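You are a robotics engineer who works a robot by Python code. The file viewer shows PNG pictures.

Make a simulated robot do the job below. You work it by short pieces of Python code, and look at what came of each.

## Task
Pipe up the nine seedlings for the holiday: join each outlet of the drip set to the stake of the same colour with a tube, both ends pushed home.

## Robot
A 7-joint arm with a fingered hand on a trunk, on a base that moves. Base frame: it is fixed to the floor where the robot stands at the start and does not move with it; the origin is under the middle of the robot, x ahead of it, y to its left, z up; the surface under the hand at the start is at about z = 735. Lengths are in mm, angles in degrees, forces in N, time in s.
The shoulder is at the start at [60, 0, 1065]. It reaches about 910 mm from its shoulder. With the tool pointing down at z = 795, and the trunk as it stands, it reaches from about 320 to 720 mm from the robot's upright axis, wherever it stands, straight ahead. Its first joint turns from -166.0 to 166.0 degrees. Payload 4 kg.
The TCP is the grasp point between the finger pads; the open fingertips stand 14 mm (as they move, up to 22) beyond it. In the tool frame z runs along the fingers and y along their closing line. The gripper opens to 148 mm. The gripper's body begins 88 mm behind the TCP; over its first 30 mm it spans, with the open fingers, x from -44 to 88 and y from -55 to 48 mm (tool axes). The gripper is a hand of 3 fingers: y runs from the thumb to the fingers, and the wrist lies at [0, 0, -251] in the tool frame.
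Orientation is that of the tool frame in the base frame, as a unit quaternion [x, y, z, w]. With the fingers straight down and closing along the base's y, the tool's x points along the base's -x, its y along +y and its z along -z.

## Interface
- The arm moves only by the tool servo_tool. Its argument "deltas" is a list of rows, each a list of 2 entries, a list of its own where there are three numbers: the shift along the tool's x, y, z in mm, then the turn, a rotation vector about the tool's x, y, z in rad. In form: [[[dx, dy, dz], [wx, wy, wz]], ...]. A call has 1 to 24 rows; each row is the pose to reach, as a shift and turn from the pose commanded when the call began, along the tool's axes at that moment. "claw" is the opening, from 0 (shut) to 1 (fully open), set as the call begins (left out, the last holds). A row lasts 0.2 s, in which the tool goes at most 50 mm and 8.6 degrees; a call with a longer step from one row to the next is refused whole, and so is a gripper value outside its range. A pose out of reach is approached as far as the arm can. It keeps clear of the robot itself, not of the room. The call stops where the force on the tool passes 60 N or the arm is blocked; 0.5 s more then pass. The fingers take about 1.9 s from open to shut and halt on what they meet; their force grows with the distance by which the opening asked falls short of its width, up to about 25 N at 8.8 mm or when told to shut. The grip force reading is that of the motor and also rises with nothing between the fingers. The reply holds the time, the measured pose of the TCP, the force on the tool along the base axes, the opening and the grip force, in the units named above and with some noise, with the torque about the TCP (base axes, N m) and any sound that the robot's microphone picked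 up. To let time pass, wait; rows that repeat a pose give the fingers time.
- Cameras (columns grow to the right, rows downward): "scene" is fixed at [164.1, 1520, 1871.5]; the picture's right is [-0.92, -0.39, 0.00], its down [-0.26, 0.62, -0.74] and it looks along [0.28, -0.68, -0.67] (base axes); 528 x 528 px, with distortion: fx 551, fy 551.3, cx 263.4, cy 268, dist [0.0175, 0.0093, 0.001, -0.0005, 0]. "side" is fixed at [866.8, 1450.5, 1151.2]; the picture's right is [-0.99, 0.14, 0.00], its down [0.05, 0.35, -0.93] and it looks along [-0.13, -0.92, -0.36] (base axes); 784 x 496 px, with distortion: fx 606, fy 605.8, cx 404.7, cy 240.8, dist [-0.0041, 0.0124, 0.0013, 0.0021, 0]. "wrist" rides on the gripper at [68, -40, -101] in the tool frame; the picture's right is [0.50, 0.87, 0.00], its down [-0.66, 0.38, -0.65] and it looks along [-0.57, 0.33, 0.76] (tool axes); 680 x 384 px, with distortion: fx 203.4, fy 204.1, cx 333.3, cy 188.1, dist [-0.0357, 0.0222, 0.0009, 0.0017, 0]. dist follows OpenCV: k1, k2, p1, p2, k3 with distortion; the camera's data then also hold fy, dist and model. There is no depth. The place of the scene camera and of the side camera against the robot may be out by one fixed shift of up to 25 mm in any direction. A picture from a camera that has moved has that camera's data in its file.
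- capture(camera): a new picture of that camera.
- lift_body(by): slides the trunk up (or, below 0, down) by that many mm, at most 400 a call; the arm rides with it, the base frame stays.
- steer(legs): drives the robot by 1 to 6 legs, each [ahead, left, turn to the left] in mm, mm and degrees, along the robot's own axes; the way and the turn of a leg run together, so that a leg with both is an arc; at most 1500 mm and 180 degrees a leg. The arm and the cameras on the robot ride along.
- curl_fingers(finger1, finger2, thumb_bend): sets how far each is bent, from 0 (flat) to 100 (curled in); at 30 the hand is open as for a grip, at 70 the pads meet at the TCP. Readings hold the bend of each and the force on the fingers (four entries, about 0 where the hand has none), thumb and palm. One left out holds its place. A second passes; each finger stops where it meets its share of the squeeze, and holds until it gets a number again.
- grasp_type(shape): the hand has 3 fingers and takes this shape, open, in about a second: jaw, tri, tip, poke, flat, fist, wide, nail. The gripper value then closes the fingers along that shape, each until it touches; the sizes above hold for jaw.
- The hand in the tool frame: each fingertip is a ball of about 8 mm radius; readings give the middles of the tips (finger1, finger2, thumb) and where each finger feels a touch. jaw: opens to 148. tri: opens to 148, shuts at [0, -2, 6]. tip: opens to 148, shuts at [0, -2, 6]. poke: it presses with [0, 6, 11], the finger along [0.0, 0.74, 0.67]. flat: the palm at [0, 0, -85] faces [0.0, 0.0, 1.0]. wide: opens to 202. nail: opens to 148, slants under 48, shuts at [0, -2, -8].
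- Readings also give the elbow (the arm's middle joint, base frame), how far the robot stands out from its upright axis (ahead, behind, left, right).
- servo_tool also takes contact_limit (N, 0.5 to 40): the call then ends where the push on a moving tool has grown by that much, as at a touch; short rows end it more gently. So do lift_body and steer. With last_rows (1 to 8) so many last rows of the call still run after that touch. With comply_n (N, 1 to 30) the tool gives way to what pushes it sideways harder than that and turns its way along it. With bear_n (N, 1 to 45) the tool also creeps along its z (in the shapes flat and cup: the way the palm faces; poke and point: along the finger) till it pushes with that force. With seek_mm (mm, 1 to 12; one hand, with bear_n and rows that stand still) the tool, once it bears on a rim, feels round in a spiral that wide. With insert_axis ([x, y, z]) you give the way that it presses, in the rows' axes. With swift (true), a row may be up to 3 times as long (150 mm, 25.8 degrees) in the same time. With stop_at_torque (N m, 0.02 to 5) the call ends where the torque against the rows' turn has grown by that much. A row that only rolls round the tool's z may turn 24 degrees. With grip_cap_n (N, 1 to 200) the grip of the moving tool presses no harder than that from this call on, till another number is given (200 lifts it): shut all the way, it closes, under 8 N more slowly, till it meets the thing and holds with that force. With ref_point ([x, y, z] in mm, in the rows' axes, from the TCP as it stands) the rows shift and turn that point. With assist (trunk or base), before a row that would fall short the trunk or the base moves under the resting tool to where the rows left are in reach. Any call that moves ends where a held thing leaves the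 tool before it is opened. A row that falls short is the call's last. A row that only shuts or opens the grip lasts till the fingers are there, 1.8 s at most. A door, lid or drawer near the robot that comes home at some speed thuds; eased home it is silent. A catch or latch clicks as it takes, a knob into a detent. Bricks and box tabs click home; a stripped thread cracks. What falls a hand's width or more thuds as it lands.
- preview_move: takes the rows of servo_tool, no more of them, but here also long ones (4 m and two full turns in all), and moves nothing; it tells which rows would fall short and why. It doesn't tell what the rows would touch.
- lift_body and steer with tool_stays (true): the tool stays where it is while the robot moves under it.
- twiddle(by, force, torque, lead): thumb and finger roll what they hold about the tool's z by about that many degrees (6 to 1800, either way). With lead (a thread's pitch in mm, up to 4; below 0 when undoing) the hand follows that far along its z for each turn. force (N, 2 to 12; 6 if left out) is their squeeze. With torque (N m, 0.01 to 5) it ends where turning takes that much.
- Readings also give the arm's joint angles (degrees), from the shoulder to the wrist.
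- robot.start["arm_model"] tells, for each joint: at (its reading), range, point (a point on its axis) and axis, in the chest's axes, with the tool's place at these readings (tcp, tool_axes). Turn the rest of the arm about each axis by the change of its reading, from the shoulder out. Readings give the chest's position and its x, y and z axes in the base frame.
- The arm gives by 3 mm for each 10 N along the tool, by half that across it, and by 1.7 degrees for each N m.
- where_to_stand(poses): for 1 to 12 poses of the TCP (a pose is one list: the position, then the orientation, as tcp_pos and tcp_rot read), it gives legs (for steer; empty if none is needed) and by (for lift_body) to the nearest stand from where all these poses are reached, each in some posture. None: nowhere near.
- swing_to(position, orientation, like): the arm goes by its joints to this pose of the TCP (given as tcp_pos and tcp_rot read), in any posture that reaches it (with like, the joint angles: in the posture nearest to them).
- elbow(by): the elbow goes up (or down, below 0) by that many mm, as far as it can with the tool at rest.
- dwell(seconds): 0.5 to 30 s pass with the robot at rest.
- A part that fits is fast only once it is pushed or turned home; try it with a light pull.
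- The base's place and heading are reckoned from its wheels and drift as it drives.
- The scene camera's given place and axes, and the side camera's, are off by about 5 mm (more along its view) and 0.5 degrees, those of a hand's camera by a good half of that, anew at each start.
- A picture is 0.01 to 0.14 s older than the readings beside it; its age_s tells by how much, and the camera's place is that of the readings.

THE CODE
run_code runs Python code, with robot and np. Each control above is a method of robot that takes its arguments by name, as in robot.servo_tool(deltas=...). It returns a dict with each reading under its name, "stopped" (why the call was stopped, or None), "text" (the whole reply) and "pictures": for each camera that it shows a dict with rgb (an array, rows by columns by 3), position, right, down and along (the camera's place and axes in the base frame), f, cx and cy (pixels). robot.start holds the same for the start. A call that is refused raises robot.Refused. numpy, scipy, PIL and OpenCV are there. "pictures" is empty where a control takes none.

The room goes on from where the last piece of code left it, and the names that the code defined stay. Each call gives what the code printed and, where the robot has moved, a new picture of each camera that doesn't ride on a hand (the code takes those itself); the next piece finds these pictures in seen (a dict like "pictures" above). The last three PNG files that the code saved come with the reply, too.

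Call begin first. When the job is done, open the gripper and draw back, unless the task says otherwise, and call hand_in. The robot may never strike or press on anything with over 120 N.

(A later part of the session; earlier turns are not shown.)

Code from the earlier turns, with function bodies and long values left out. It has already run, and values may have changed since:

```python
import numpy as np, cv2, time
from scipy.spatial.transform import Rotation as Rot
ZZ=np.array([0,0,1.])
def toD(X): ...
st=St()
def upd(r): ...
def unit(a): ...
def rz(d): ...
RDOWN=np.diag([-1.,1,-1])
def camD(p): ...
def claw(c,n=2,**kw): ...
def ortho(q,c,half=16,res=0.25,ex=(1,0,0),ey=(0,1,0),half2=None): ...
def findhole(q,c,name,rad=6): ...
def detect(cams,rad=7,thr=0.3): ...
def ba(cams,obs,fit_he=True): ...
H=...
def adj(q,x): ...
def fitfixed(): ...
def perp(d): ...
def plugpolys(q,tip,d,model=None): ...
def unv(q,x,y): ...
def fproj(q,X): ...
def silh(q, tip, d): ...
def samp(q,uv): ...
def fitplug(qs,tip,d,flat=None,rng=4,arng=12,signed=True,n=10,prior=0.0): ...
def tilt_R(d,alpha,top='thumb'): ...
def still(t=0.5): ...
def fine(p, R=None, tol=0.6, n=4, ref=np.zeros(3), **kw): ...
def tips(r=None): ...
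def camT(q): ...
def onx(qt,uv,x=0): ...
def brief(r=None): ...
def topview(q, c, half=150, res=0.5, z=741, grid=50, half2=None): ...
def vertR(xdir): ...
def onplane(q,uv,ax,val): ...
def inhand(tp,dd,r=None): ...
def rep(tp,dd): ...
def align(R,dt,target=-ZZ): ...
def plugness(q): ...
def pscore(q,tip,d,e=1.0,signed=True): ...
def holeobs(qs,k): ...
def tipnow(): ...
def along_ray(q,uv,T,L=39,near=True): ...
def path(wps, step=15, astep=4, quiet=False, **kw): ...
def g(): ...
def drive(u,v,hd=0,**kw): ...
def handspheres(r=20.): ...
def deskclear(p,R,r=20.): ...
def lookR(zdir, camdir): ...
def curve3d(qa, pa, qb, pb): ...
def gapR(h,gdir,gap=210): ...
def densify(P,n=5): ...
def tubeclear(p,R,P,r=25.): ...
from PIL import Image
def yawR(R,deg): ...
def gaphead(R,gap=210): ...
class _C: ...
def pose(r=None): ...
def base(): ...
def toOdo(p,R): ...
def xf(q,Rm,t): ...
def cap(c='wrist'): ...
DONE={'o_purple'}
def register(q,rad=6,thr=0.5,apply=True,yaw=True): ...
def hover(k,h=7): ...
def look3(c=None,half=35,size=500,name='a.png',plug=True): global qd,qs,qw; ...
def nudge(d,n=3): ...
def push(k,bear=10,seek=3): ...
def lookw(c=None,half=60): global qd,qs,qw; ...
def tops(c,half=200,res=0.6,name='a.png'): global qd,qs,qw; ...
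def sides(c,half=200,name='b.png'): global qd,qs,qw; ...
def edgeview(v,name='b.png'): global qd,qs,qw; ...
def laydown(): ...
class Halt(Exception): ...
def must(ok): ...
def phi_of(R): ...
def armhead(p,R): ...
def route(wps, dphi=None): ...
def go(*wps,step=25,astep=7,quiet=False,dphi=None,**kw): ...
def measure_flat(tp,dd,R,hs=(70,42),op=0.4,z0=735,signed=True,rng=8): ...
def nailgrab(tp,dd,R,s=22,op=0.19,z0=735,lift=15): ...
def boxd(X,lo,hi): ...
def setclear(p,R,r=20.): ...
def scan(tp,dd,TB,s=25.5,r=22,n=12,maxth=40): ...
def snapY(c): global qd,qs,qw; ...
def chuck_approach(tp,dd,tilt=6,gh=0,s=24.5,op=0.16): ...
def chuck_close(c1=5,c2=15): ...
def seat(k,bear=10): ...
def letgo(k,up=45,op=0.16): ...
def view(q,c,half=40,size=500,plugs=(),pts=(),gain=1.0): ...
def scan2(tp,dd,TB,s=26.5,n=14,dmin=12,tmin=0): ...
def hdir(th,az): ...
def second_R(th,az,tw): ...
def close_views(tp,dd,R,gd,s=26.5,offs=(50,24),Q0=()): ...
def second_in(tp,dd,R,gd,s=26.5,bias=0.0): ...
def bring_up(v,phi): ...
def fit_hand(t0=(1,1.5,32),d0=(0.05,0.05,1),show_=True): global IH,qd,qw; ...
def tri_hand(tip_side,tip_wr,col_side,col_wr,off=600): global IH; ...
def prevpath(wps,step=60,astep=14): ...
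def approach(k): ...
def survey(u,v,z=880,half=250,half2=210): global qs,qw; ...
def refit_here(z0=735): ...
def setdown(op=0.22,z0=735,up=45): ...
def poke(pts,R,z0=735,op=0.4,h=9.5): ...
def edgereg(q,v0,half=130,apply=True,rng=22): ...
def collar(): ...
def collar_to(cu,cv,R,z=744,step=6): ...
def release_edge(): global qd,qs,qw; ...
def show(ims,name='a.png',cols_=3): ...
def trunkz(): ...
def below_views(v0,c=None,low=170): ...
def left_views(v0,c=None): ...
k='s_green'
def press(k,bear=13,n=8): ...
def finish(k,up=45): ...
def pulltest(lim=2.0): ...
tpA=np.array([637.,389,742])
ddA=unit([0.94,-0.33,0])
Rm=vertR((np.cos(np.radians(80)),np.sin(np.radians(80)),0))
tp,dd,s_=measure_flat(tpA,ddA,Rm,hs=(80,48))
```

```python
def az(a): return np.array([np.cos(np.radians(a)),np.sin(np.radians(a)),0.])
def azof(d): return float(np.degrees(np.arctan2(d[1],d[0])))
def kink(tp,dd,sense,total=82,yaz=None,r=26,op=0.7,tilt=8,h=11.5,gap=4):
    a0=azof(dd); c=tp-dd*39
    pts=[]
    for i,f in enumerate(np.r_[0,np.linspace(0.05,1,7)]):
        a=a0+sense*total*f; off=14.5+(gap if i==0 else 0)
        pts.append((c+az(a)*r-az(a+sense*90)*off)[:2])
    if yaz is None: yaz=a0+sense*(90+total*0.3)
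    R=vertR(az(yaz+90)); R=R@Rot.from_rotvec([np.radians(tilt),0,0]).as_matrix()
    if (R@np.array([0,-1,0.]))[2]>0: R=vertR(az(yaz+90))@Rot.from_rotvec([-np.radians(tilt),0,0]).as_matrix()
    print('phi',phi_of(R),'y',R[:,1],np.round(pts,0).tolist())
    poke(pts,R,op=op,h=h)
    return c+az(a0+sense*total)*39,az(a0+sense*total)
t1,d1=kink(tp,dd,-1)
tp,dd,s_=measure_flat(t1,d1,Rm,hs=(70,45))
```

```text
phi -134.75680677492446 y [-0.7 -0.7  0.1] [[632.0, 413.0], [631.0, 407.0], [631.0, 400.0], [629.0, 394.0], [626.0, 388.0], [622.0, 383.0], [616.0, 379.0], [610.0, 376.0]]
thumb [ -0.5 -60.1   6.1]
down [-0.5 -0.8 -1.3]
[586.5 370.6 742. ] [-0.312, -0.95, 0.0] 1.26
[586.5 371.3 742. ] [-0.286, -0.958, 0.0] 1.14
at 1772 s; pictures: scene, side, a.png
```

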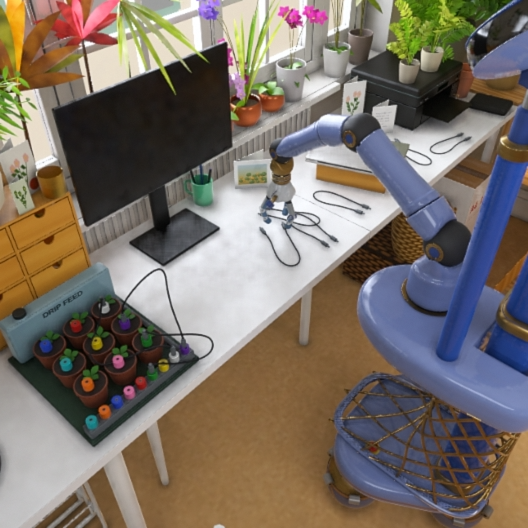

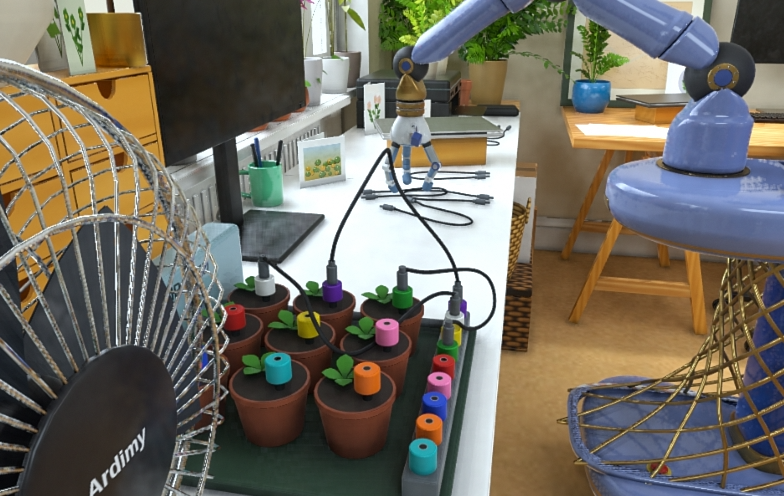

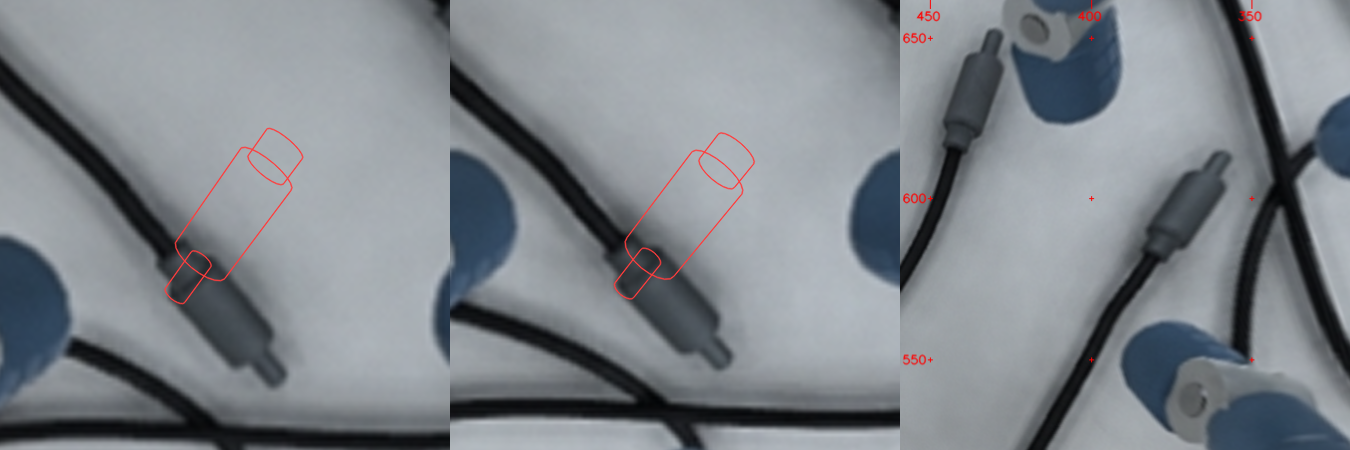

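```python
t2,d2,s_=fitplug([cap('wrist')],(653,430,742),az(-17),flat=742,rng=6,arng=12); print(t2,d2,s_)
t1,d1=kink(t2,d2,+1,r=28)
Rm2=vertR(az(-115))
claw(0.4,n=1); go((np.array([615,455,810.]),pose()[1]),quiet=True); still(); qw=cap('wrist')
show([topview(qw,(600,440),half=90,res=0.3,z=741)],'a.png')
```

```text
[651.7 430.1 742. ] [ 0.9 -0.3  0. ] 4.122035148174504
phi -5.283029954455542 y [-0.1  1.   0.1] [[635.0, 416.0], [638.0, 422.0], [642.0, 427.0], [645.0, 434.0], [646.0, 441.0], [646.0, 448.0], [644.0, 455.0], [641.0, 461.0]]
thumb [ -0.4 -59.1   5.8]
down [ 0.2  0.3 -0.2]
at 1788 s; pictures: scene, side, a.png
```

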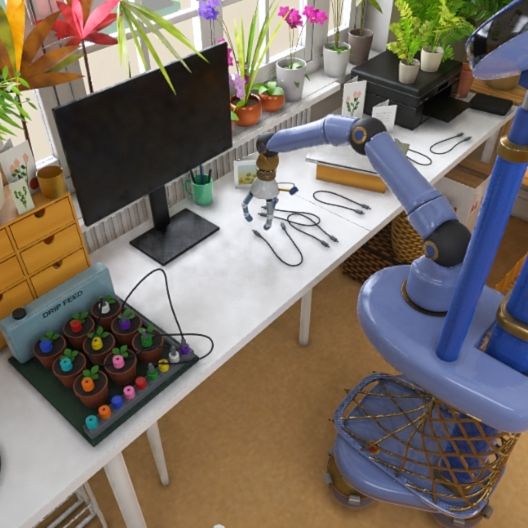

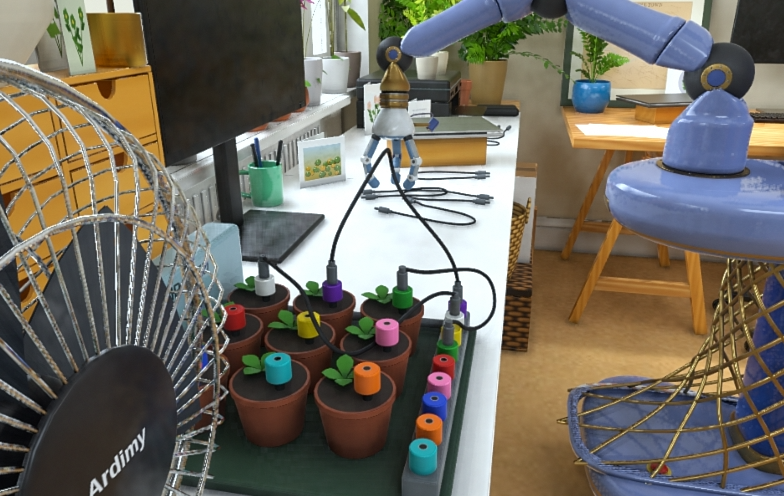

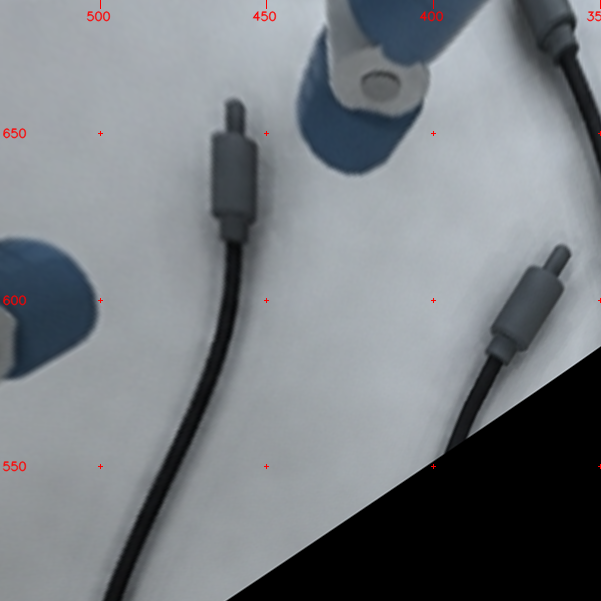

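```python
def tiltR(yaz,tilt=8):
    R=vertR(az(yaz+90))@Rot.from_rotvec([np.radians(tilt),0,0]).as_matrix()
    if (R@np.array([0,-1,0.]))[2]>0: R=vertR(az(yaz+90))@Rot.from_rotvec([-np.radians(tilt),0,0]).as_matrix()
    return R
def kinktube(tp,dd,sense,dist=32,back=17,h=10.8,fwd=0.25):
    # sense +1: push the tube to the left of the plug's heading
    a0=azof(dd); c=tp-dd*(39+back); n=az(a0+sense*90)
    pts=[(c-n*16)[:2],(c-n*10)[:2],(c+n*(dist-10)+dd*dist*fwd)[:2]]
    R=tiltR(a0+sense*90); print(phi_of(R),np.round(pts).tolist())
    poke(pts,R,op=0.7,h=h)
t2,d2,s_=fitplug([qw],(616,360,742),az(-33),flat=742,rng=6,arng=12); print(t2,d2,s_)
kinktube(t2,d2,+1)
claw(0.6,n=1); go((np.array([590,420,815.]),pose()[1]),quiet=True); still(); qw=cap('wrist')
show([topview(qw,(600,420),half=90,res=0.3,z=741)],'a.png')
```

```text
[615.4 360.7 742. ] [ 0.8 -0.5  0. ] 4.601459211626985
32.038898366204705 [[559.0, 377.0], [563.0, 382.0], [586.0, 405.0]]
thumb [ -0.2 -59.1   6. ]
down [-0.8 -0.6  0.9]
at 1800 s; pictures: scene, side, a.png
```

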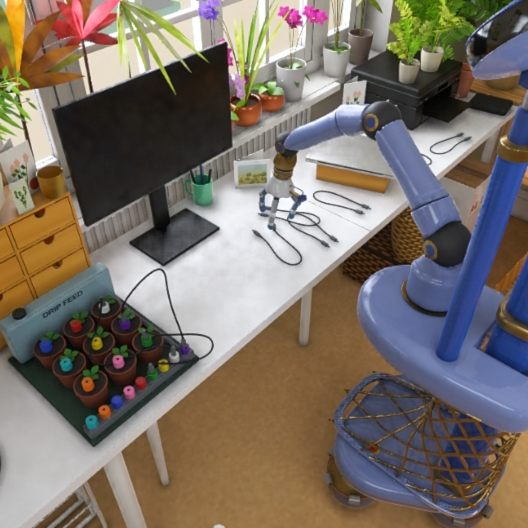

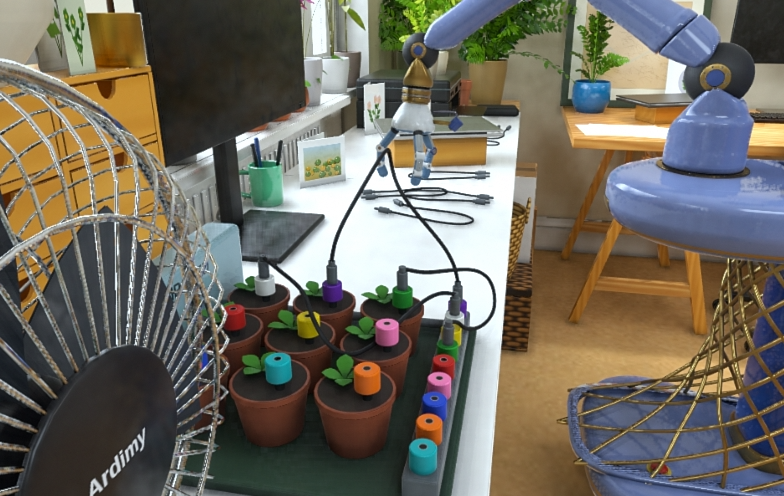

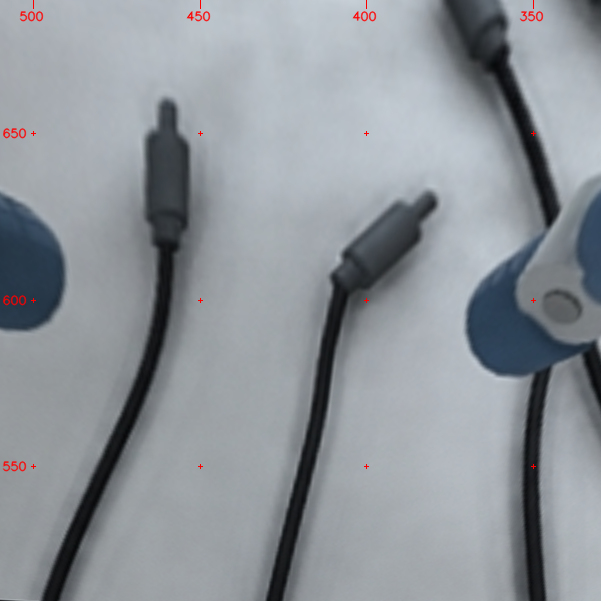

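```python
R=tiltR(75); 
poke([(586,394),(587,400),(595,424)],R,op=0.7,h=10.8)
claw(0.6,n=1); go((np.array([590,420,815.]),pose()[1]),quiet=True); still(); qw=cap('wrist')
show([topview(qw,(600,420),half=90,res=0.3,z=741)],'a.png')
```

```text
thumb [  0.2 -60.6   5.3]
down [-1.5 -0.7 -1. ]
at 1812 s; pictures: scene, side, a.png
```

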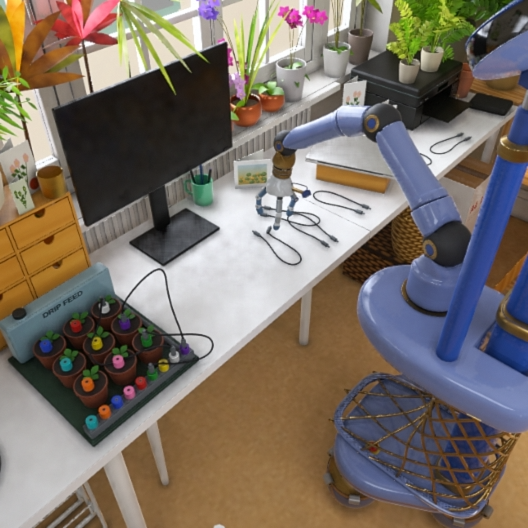

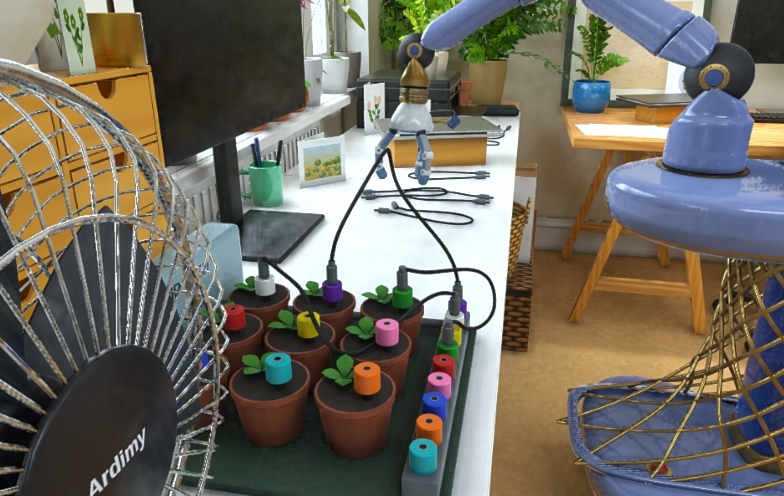

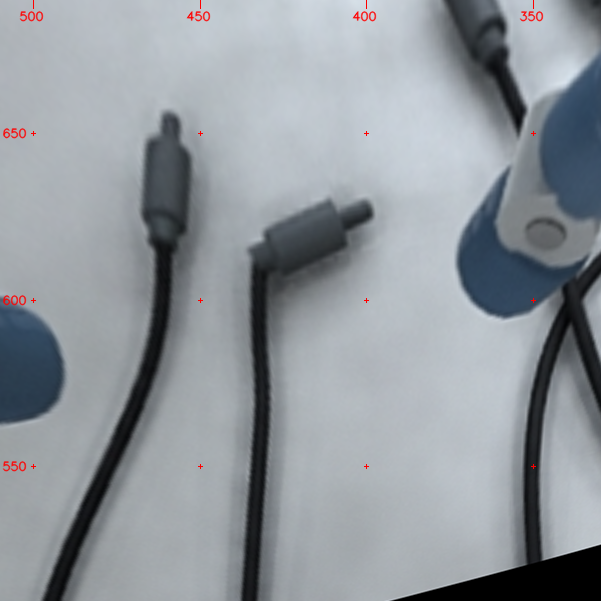

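```python
Rm=vertR(az(111))
tp,dd,s_=measure_flat((627,398),az(-69),Rm,hs=(65,42),rng=5)
if s_>2.5:
    Rm=vertR(-dd); ok=nailgrab(tp,dd,Rm); print(ok); still(); qw=cap('wrist'); p,R=pose()
    Image.fromarray(view(qw,p,45,450,gain=1.3)).save('b.png')
```

```text
[629. 400. 742.] [0.426, -0.905, 0.0] 4.4
[629.6 399.1 742. ] [0.426, -0.905, 0.0] 4.12
touch z 7.6 [[33.7, 20.2, -6.4], None, None]
too high or no touch
False
at 1826 s; pictures: scene, side, a.png, b.png
```

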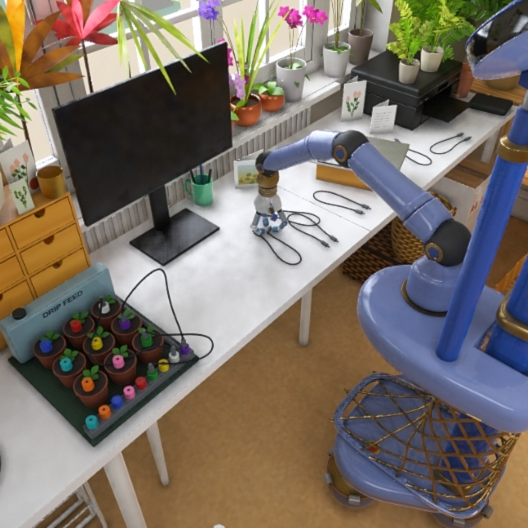

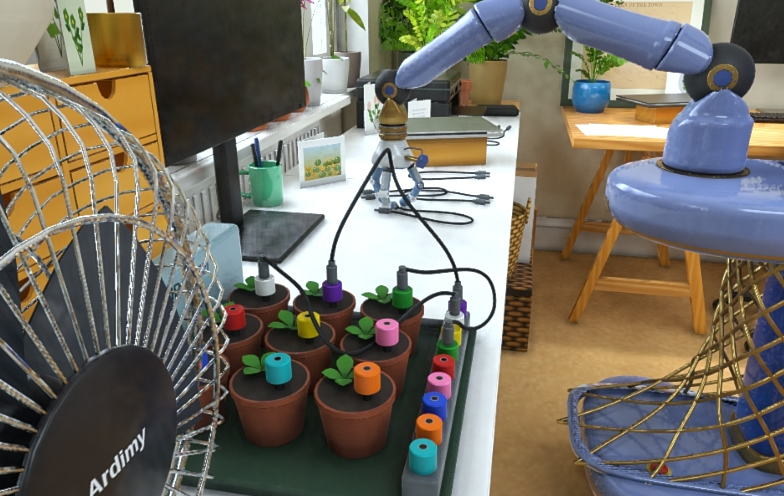

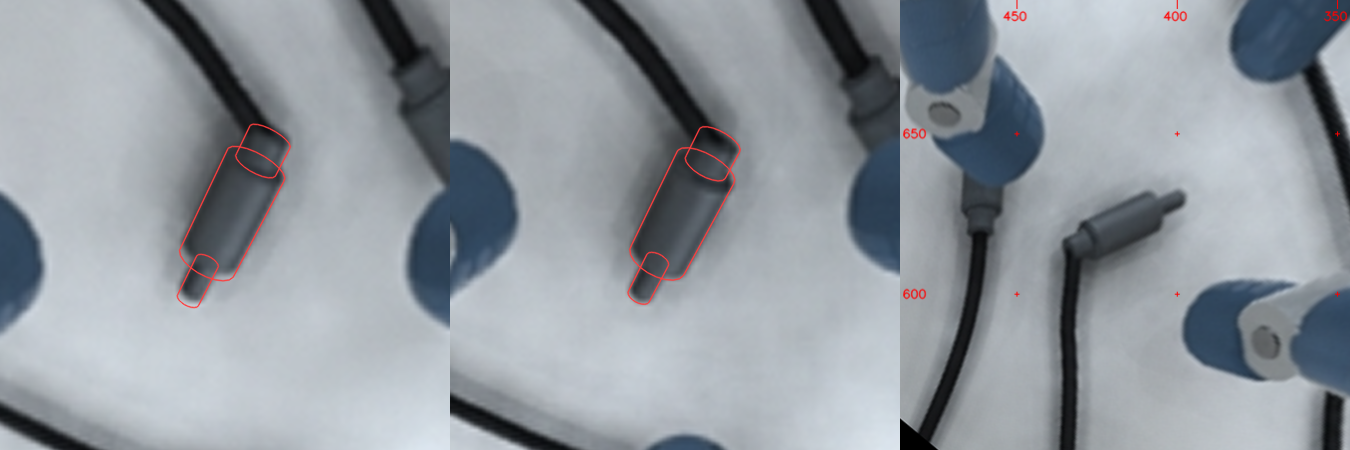

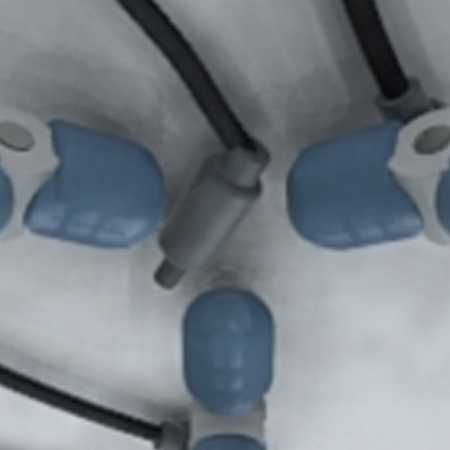

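```python
p,R=pose(); go((p+ZZ*50,R),step=10,quiet=True); upd(robot.grasp_type(shape='jaw'))
poke([(644,438),(644,444),(642,482)],tiltR(100),op=0.7,h=11.5)
Rm=vertR(az(115))
tp,dd,s_=measure_flat(tp,dd,Rm,hs=(60,42),rng=5)
if s_>2.5:
    Rm=vertR(-dd); ok=nailgrab(tp,dd,Rm); print(ok); still(); qw=cap('wrist'); p,R=pose()
    Image.fromarray(view(qw,p,45,450,gain=1.3)).save('b.png')
```

```text
thumb [  0. -60.   6.]
down [ 0.9 -0.3 -0.2]
[628.4 400.  742. ] [0.434, -0.901, 0.0] 4.21
[629.5 400.5 742. ] [0.434, -0.901, 0.0] 4.16
touch z 0.1 [None, [-18.5, 8.8, 0.0], [0.1, -21.9, 0.1]]
w 16.1 [[12.1, 6.6, -8.6], [-11.7, 6.5, -8.8], [0.3, -17.0, -8.9]] [3.9, 2.9, 0.0, 0.0, 6.0, 0.0] [[9.7, 1.7, -8.5], [-11.5, 1.1, -8.4], [-0.7, -11.0, -7.7]]
True
at 1860 s; pictures: scene, side, a.png, b.png
```

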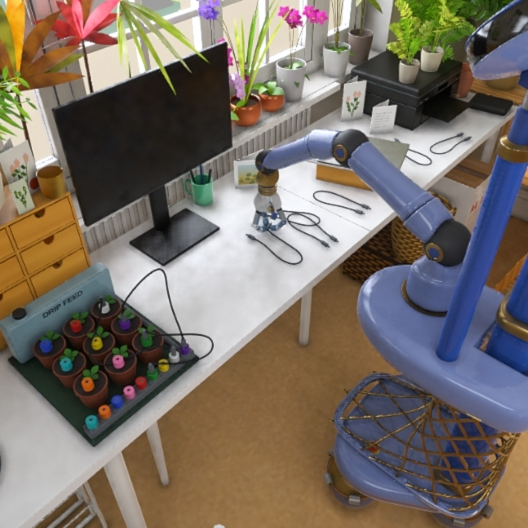

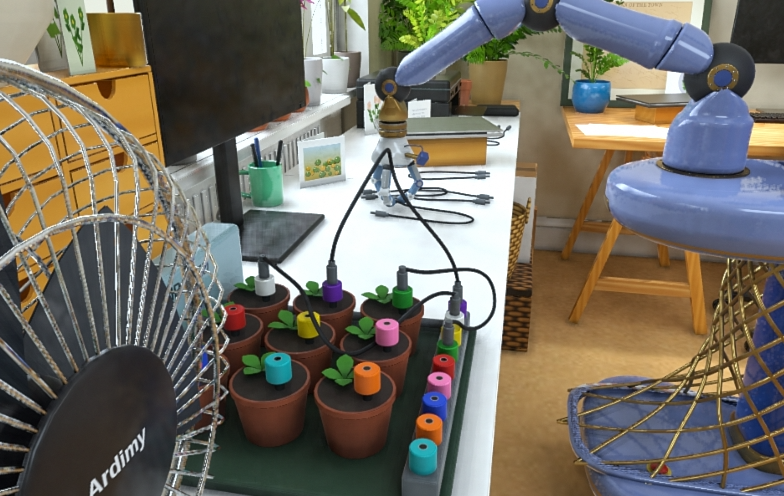

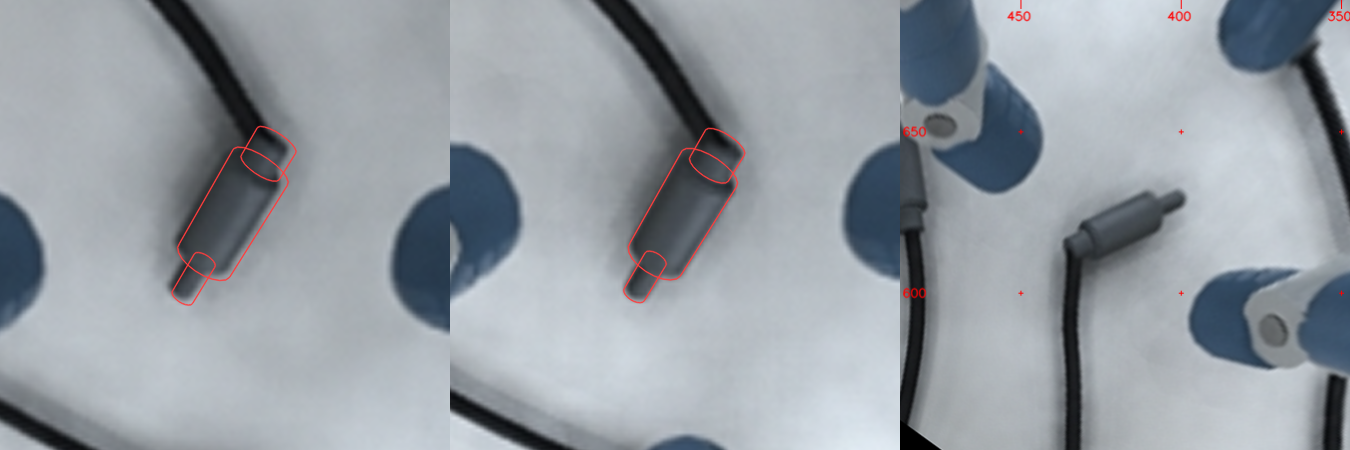

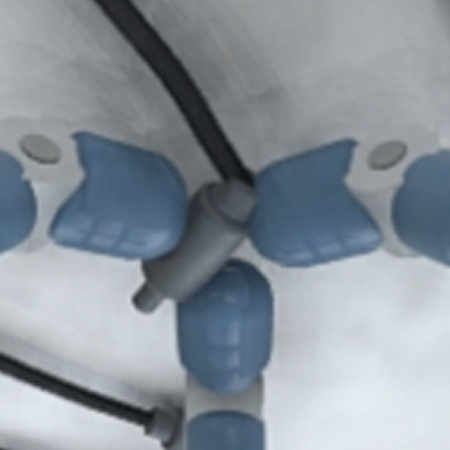

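```python
p,R=pose(); Rf=RDOWN@rz(-85)
go(((585,450,880),R),((560,490,990),R),step=15,quiet=True); g()
upd(robot.lift_body(by=100)); g()
go(((555,660,1100),Rf),dphi=-85-phi_of(R),step=15,astep=8); g()
qd=cap('side'); qs=cap('scene')
go(((490,680,960),Rf),((430,690,850),Rf),step=15); g()
qd2=cap('side'); qs2=cap('scene')
show([view(qd,(560,640,900),220,600),view(qd2,(500,660,800),180,600),topview(qs2,(520,660),half=220,res=0.73)],'a.png')
```

```text
w 15.2 [[11.4, 7.8, -9.4], [-10.2, 7.1, -10.4], [0.1, -16.8, -7.8]] [4.4, 2.5] 5.5
w 15.2 [[11.4, 7.8, -9.4], [-10.2, 7.1, -10.4], [0.1, -16.8, -7.8]] [4.4, 2.5] 5.5
t 1871.3 p [ 555.2  661.2 1099.9] F [ 0.6 -0.3  0. ] w 12.9 6.2 J [-2, 46, 39, 58, -27, 84, -139] ['touch: [[7.7, 3.0, -7.3], [-6.9, 0.9, -5.3], [-0.7, -11.0, -7.0]]']
w 12.9 [[9.7, 8.8, -9.1], [-9.4, 6.6, -10.3], [0.1, -16.8, -7.8]] [5.3, 4.1] 7.4
t 1876.7 p [430.5 688.6 850.5] F [-0.7  0.5 -0.1] w 12.8 6.4 J [-7, 50, 30, 101, -37, 40, -116] ['touch: [[6.6, 1.7, -7.4], [-8.1, 0.8, -6.3], [-0.9, -11.7, -7.1]]']
w 12.8 [[9.7, 8.8, -9.1], [-9.4, 6.6, -10.3], [0.1, -16.8, -7.8]] [4.6, 3.6] 6.5
at 1877 s; pictures: scene, side, a.png
```

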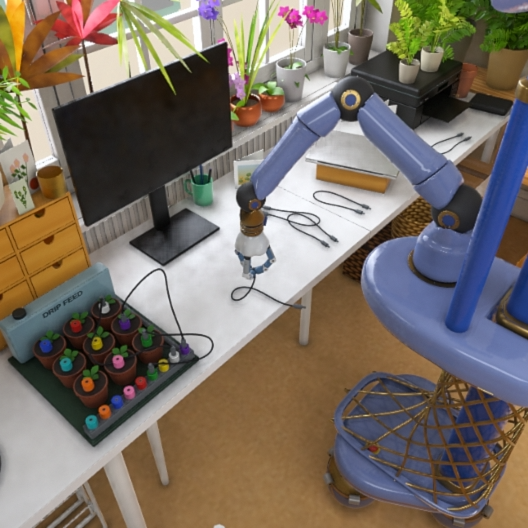

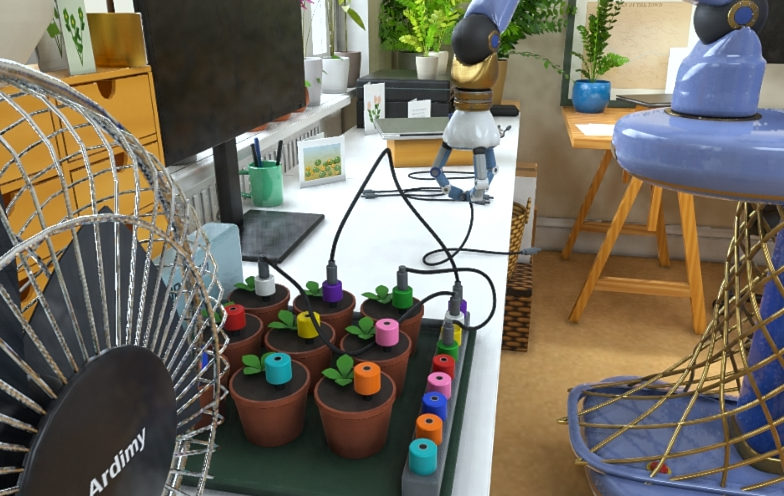

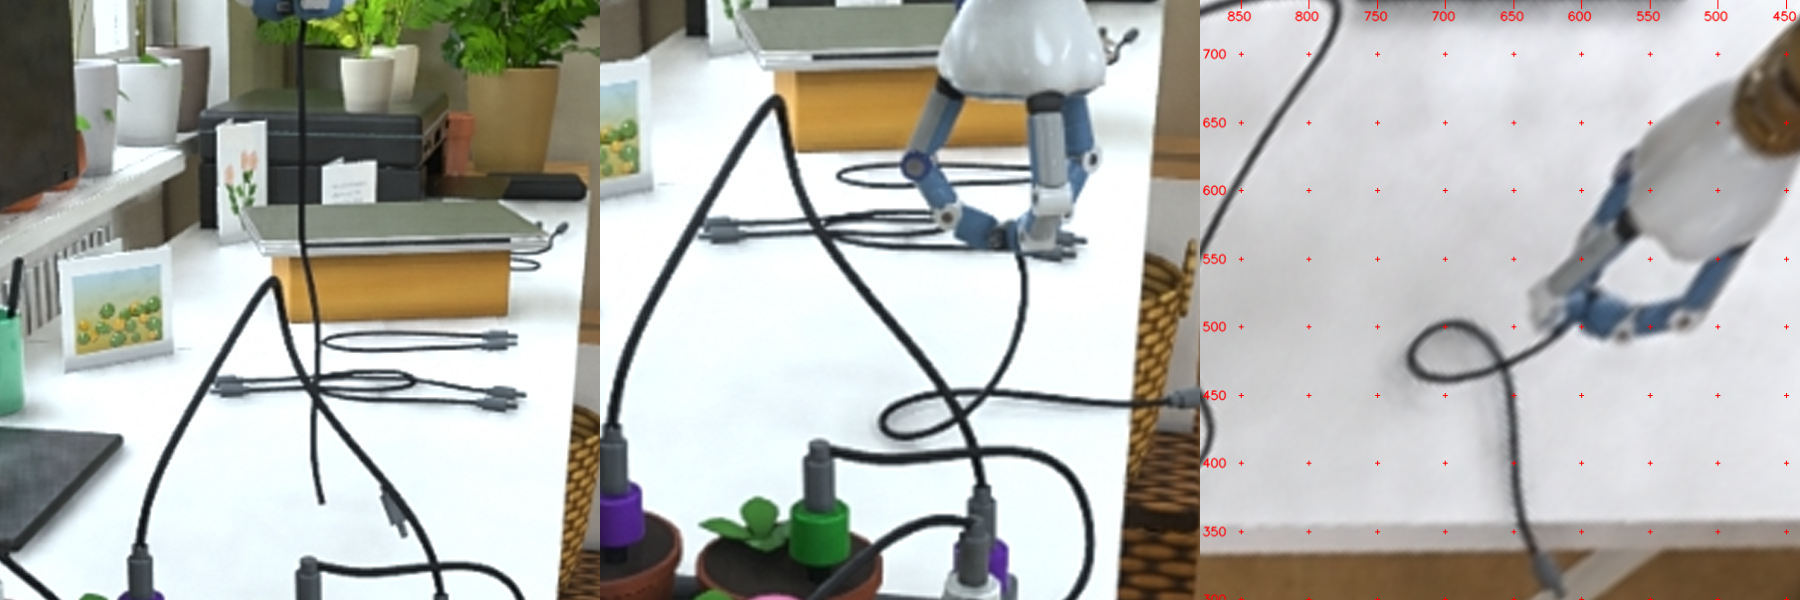

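```python
go(((500,660,980),Rf),((570,570,1100),Rf),step=14); still(0.8); g()
qd=cap('side'); qs=cap('scene'); qw=cap('wrist')
show([view(qd,(560,570,900),220,600),view(qs,(560,570,880),240,600),view(qw,pose()[0],60,600)],'a.png')
```

```text
t 1881.6 p [ 569.8  568.6 1100.5] F [0.3 0.2 0.1] w 13.0 6.5 J [8, 44, 39, 62, -26, 83, -148] ['touch: [[6.7, 2.1, -6.8], [-8.5, 0.4, -6.6], [-0.6, -10.9, -7.4]]']
w 13.0 [[8.9, 7.8, -8.7], [-9.4, 6.6, -10.3], [0.1, -16.8, -7.8]] [4.4, 3.5] 6.6
at 1884 s; pictures: scene, side, a.png
```

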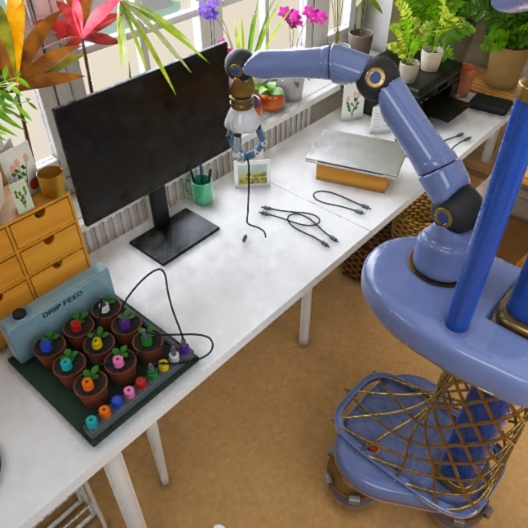

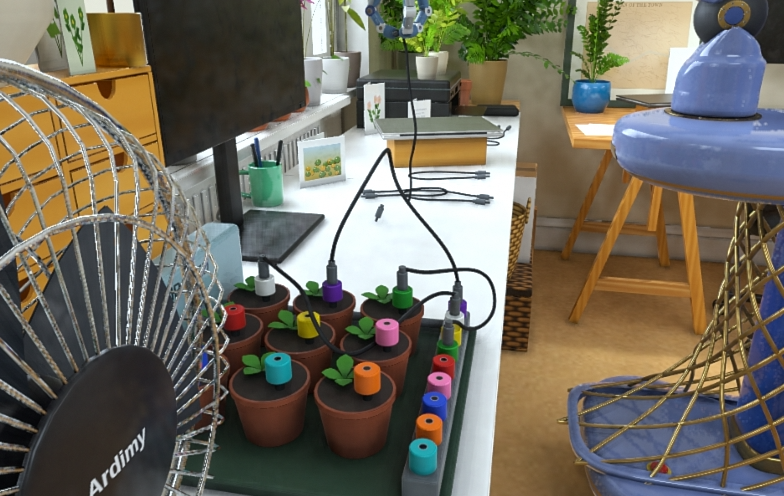

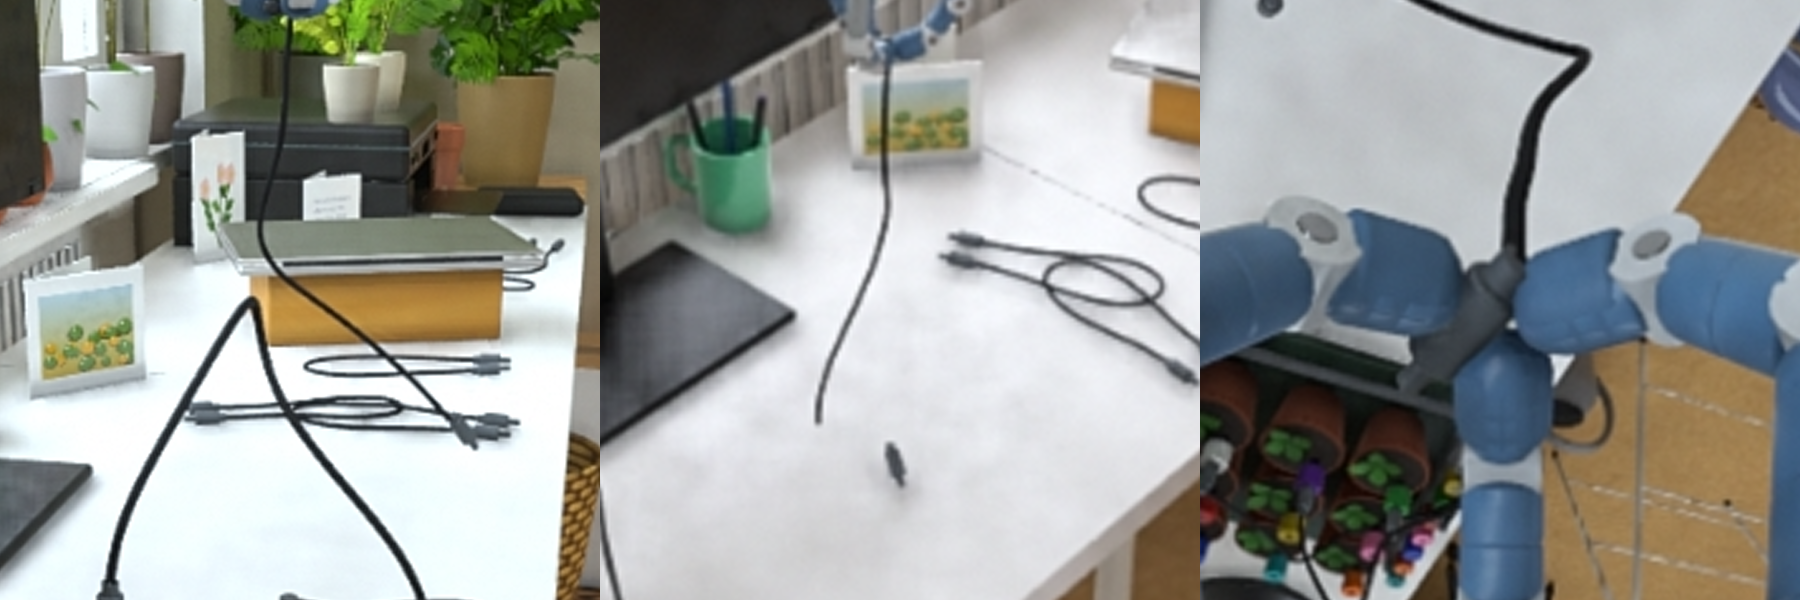

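```python
go(((565,575,1030),Rf),step=14,quiet=True); still(0.6); qs=cap('scene')
go(((560,690,960),Rf),((540,790,860),Rf),step=14); g()
qd2=cap('side'); qs2=cap('scene')
show([view(qs,(560,570,850),240,600),view(qd2,(520,680,800),180,600),topview(qs2,(520,660),half=220,res=0.73)],'a.png')
```

```text
t 1895.0 p [542.5 789.7 859.6] F [-0.2  0.5  0.6] w 12.1 6.5 J [-19, 70, 32, 52, -33, 65, -127] ['touch: [[7.0, 2.6, -7.5], [-7.5, -0.8, -4.4], [-0.8, -11.0, -7.4]]']
w 12.1 [[8.9, 7.8, -8.7], [-9.4, 6.6, -10.3], [0.1, -16.8, -7.8]] [4.1, 4.7] 7.4
at 1896 s; pictures: scene, side, a.png
```

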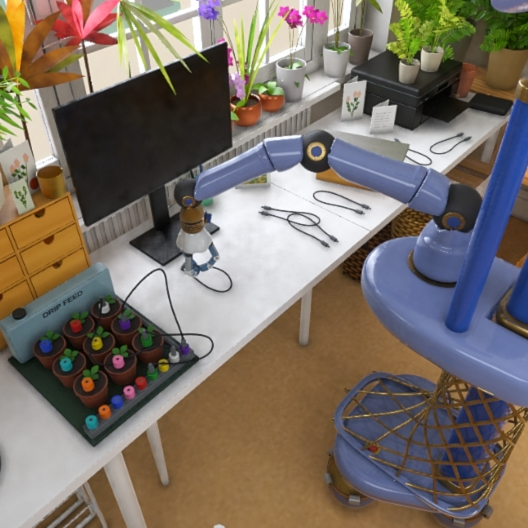

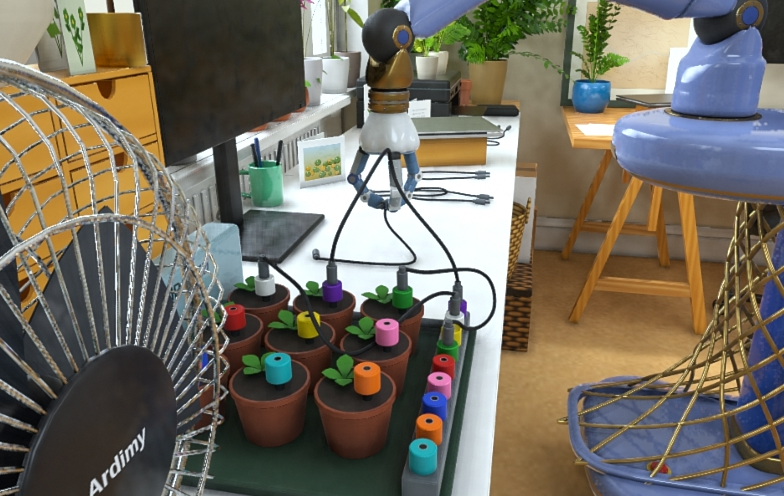

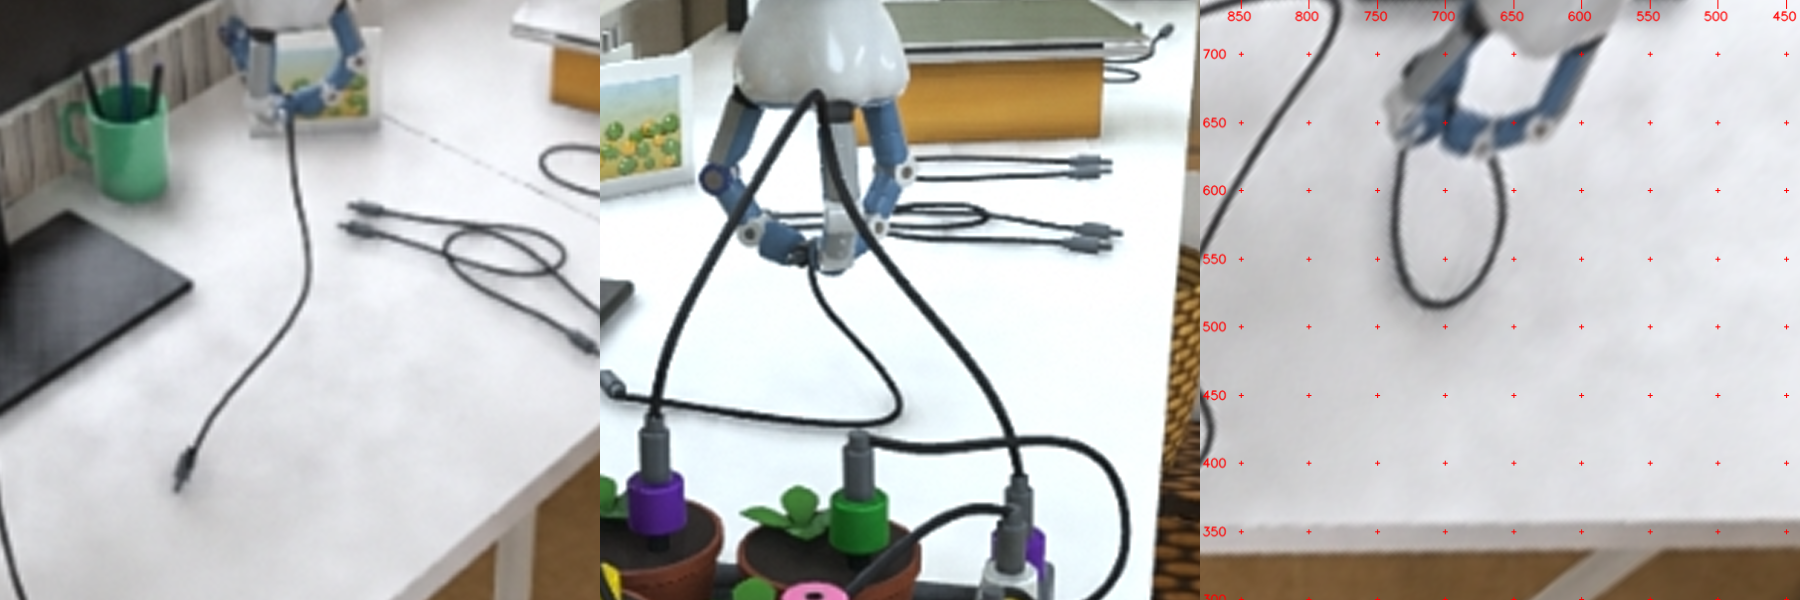

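```python
def collar(sg=None):
    p,R=pose(); return p+R@np.array([17*CS,-3.5,-8.])
def collar_to(cu,cv,R,z=744,step=6): 
    o=R@np.array([17*CS,-3.5,0.]); go(((cu-o[0],cv-o[1],z),R),step=step,quiet=True); print('collar',collar())
CS=1
go(((420,770,800),Rf),((330,750,760),Rf),((270,745,752),Rf),step=12); g()
tops((470,720),half=230,res=0.75)
```

```text
t 1905.8 p [268.1 746.5 751.3] F [-0.4 -0.9  0.8] w 12.4 5.8 J [-36, 53, 15, 116, -47, 16, -83] ['touch: [[6.3, 1.1, -7.6], [-7.8, 1.6, -5.8], [-0.8, -10.9, -7.5]]']
w 12.4 [[10.1, 7.4, -8.8], [-9.4, 6.6, -10.3], [0.1, -16.8, -7.8]] [3.6, 5.3] 7.8
at 1907 s; pictures: scene, side, a.png
```

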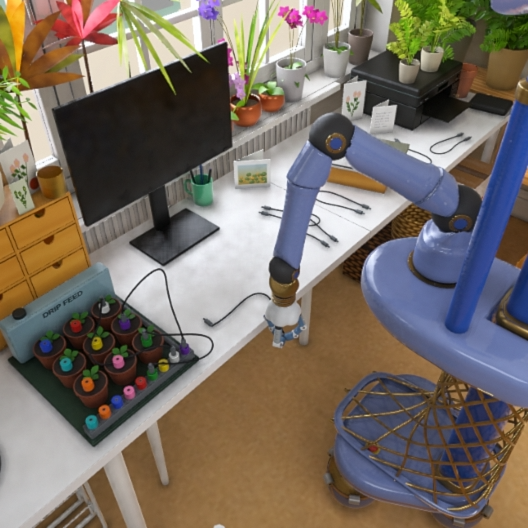

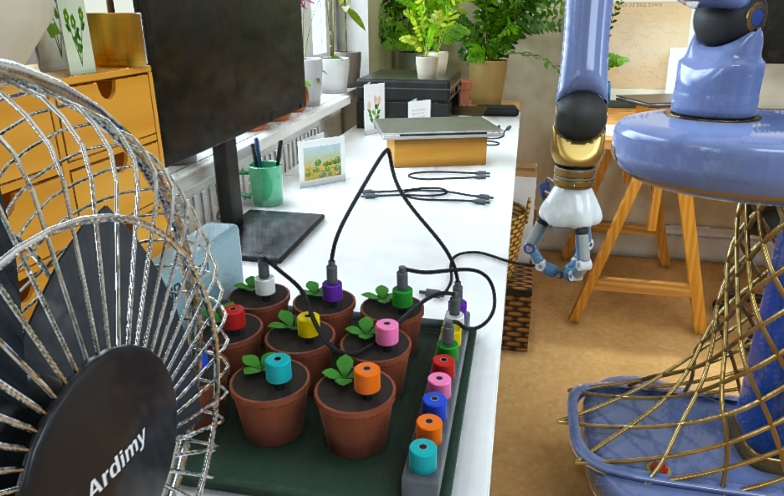

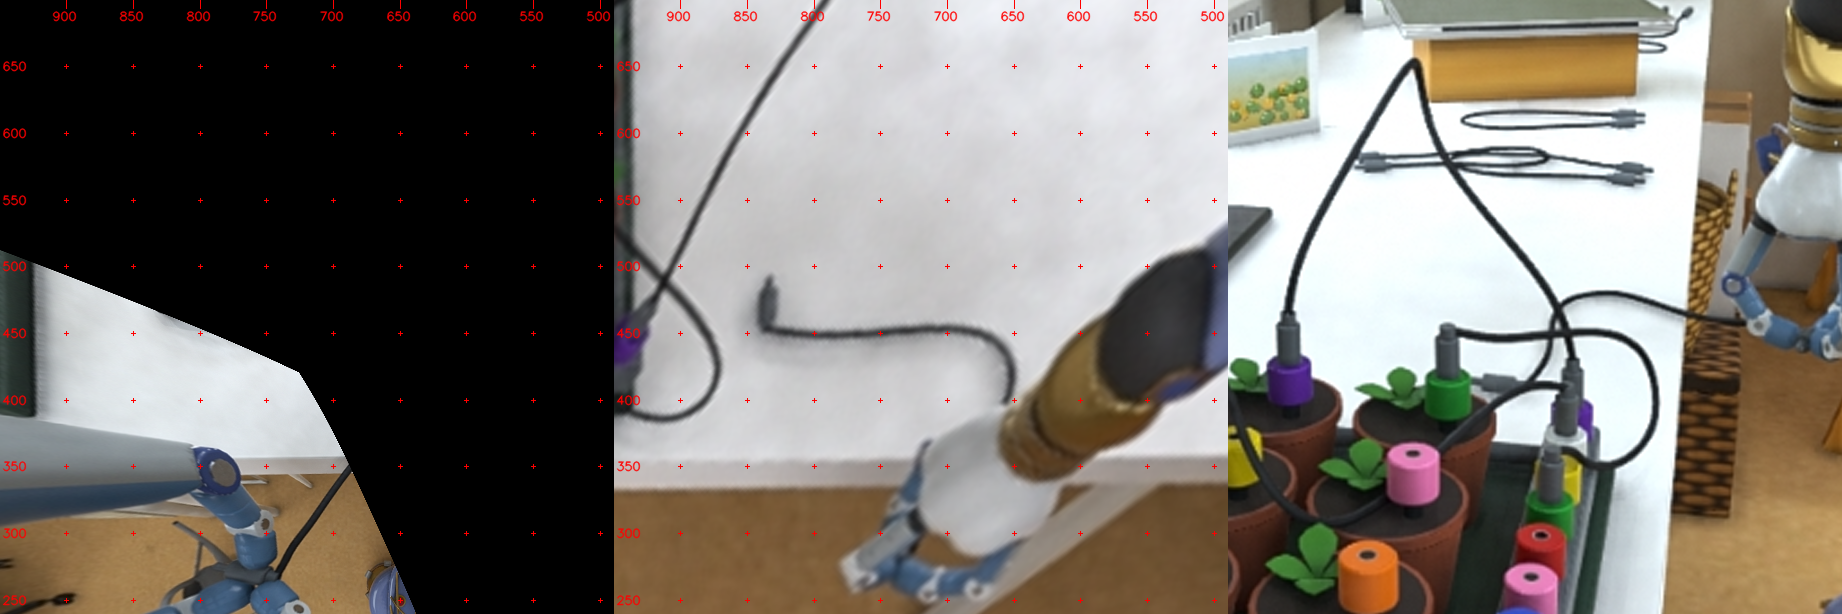

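```python
print(qw['position']); edgereg(qw,740,half=100)
collar_to(300,705,Rf,z=746); collar_to(319,690,Rf); g()
tops((450,720),half=200,res=0.65)
```

```text
[301.9 669.7 855.5]
edge at 358.0 slope -1.07 deg, n=47, inside False, span 94
collar [302.6 706.3 754.2]
collar [317.3 688.1 753.1]
w 12.3 [[8.9, 8.3, -9.1], [-9.4, 6.6, -10.3], [0.1, -16.8, -7.8]] [3.0, 5.9] 7.8
at 1911 s; pictures: scene, side, a.png
```

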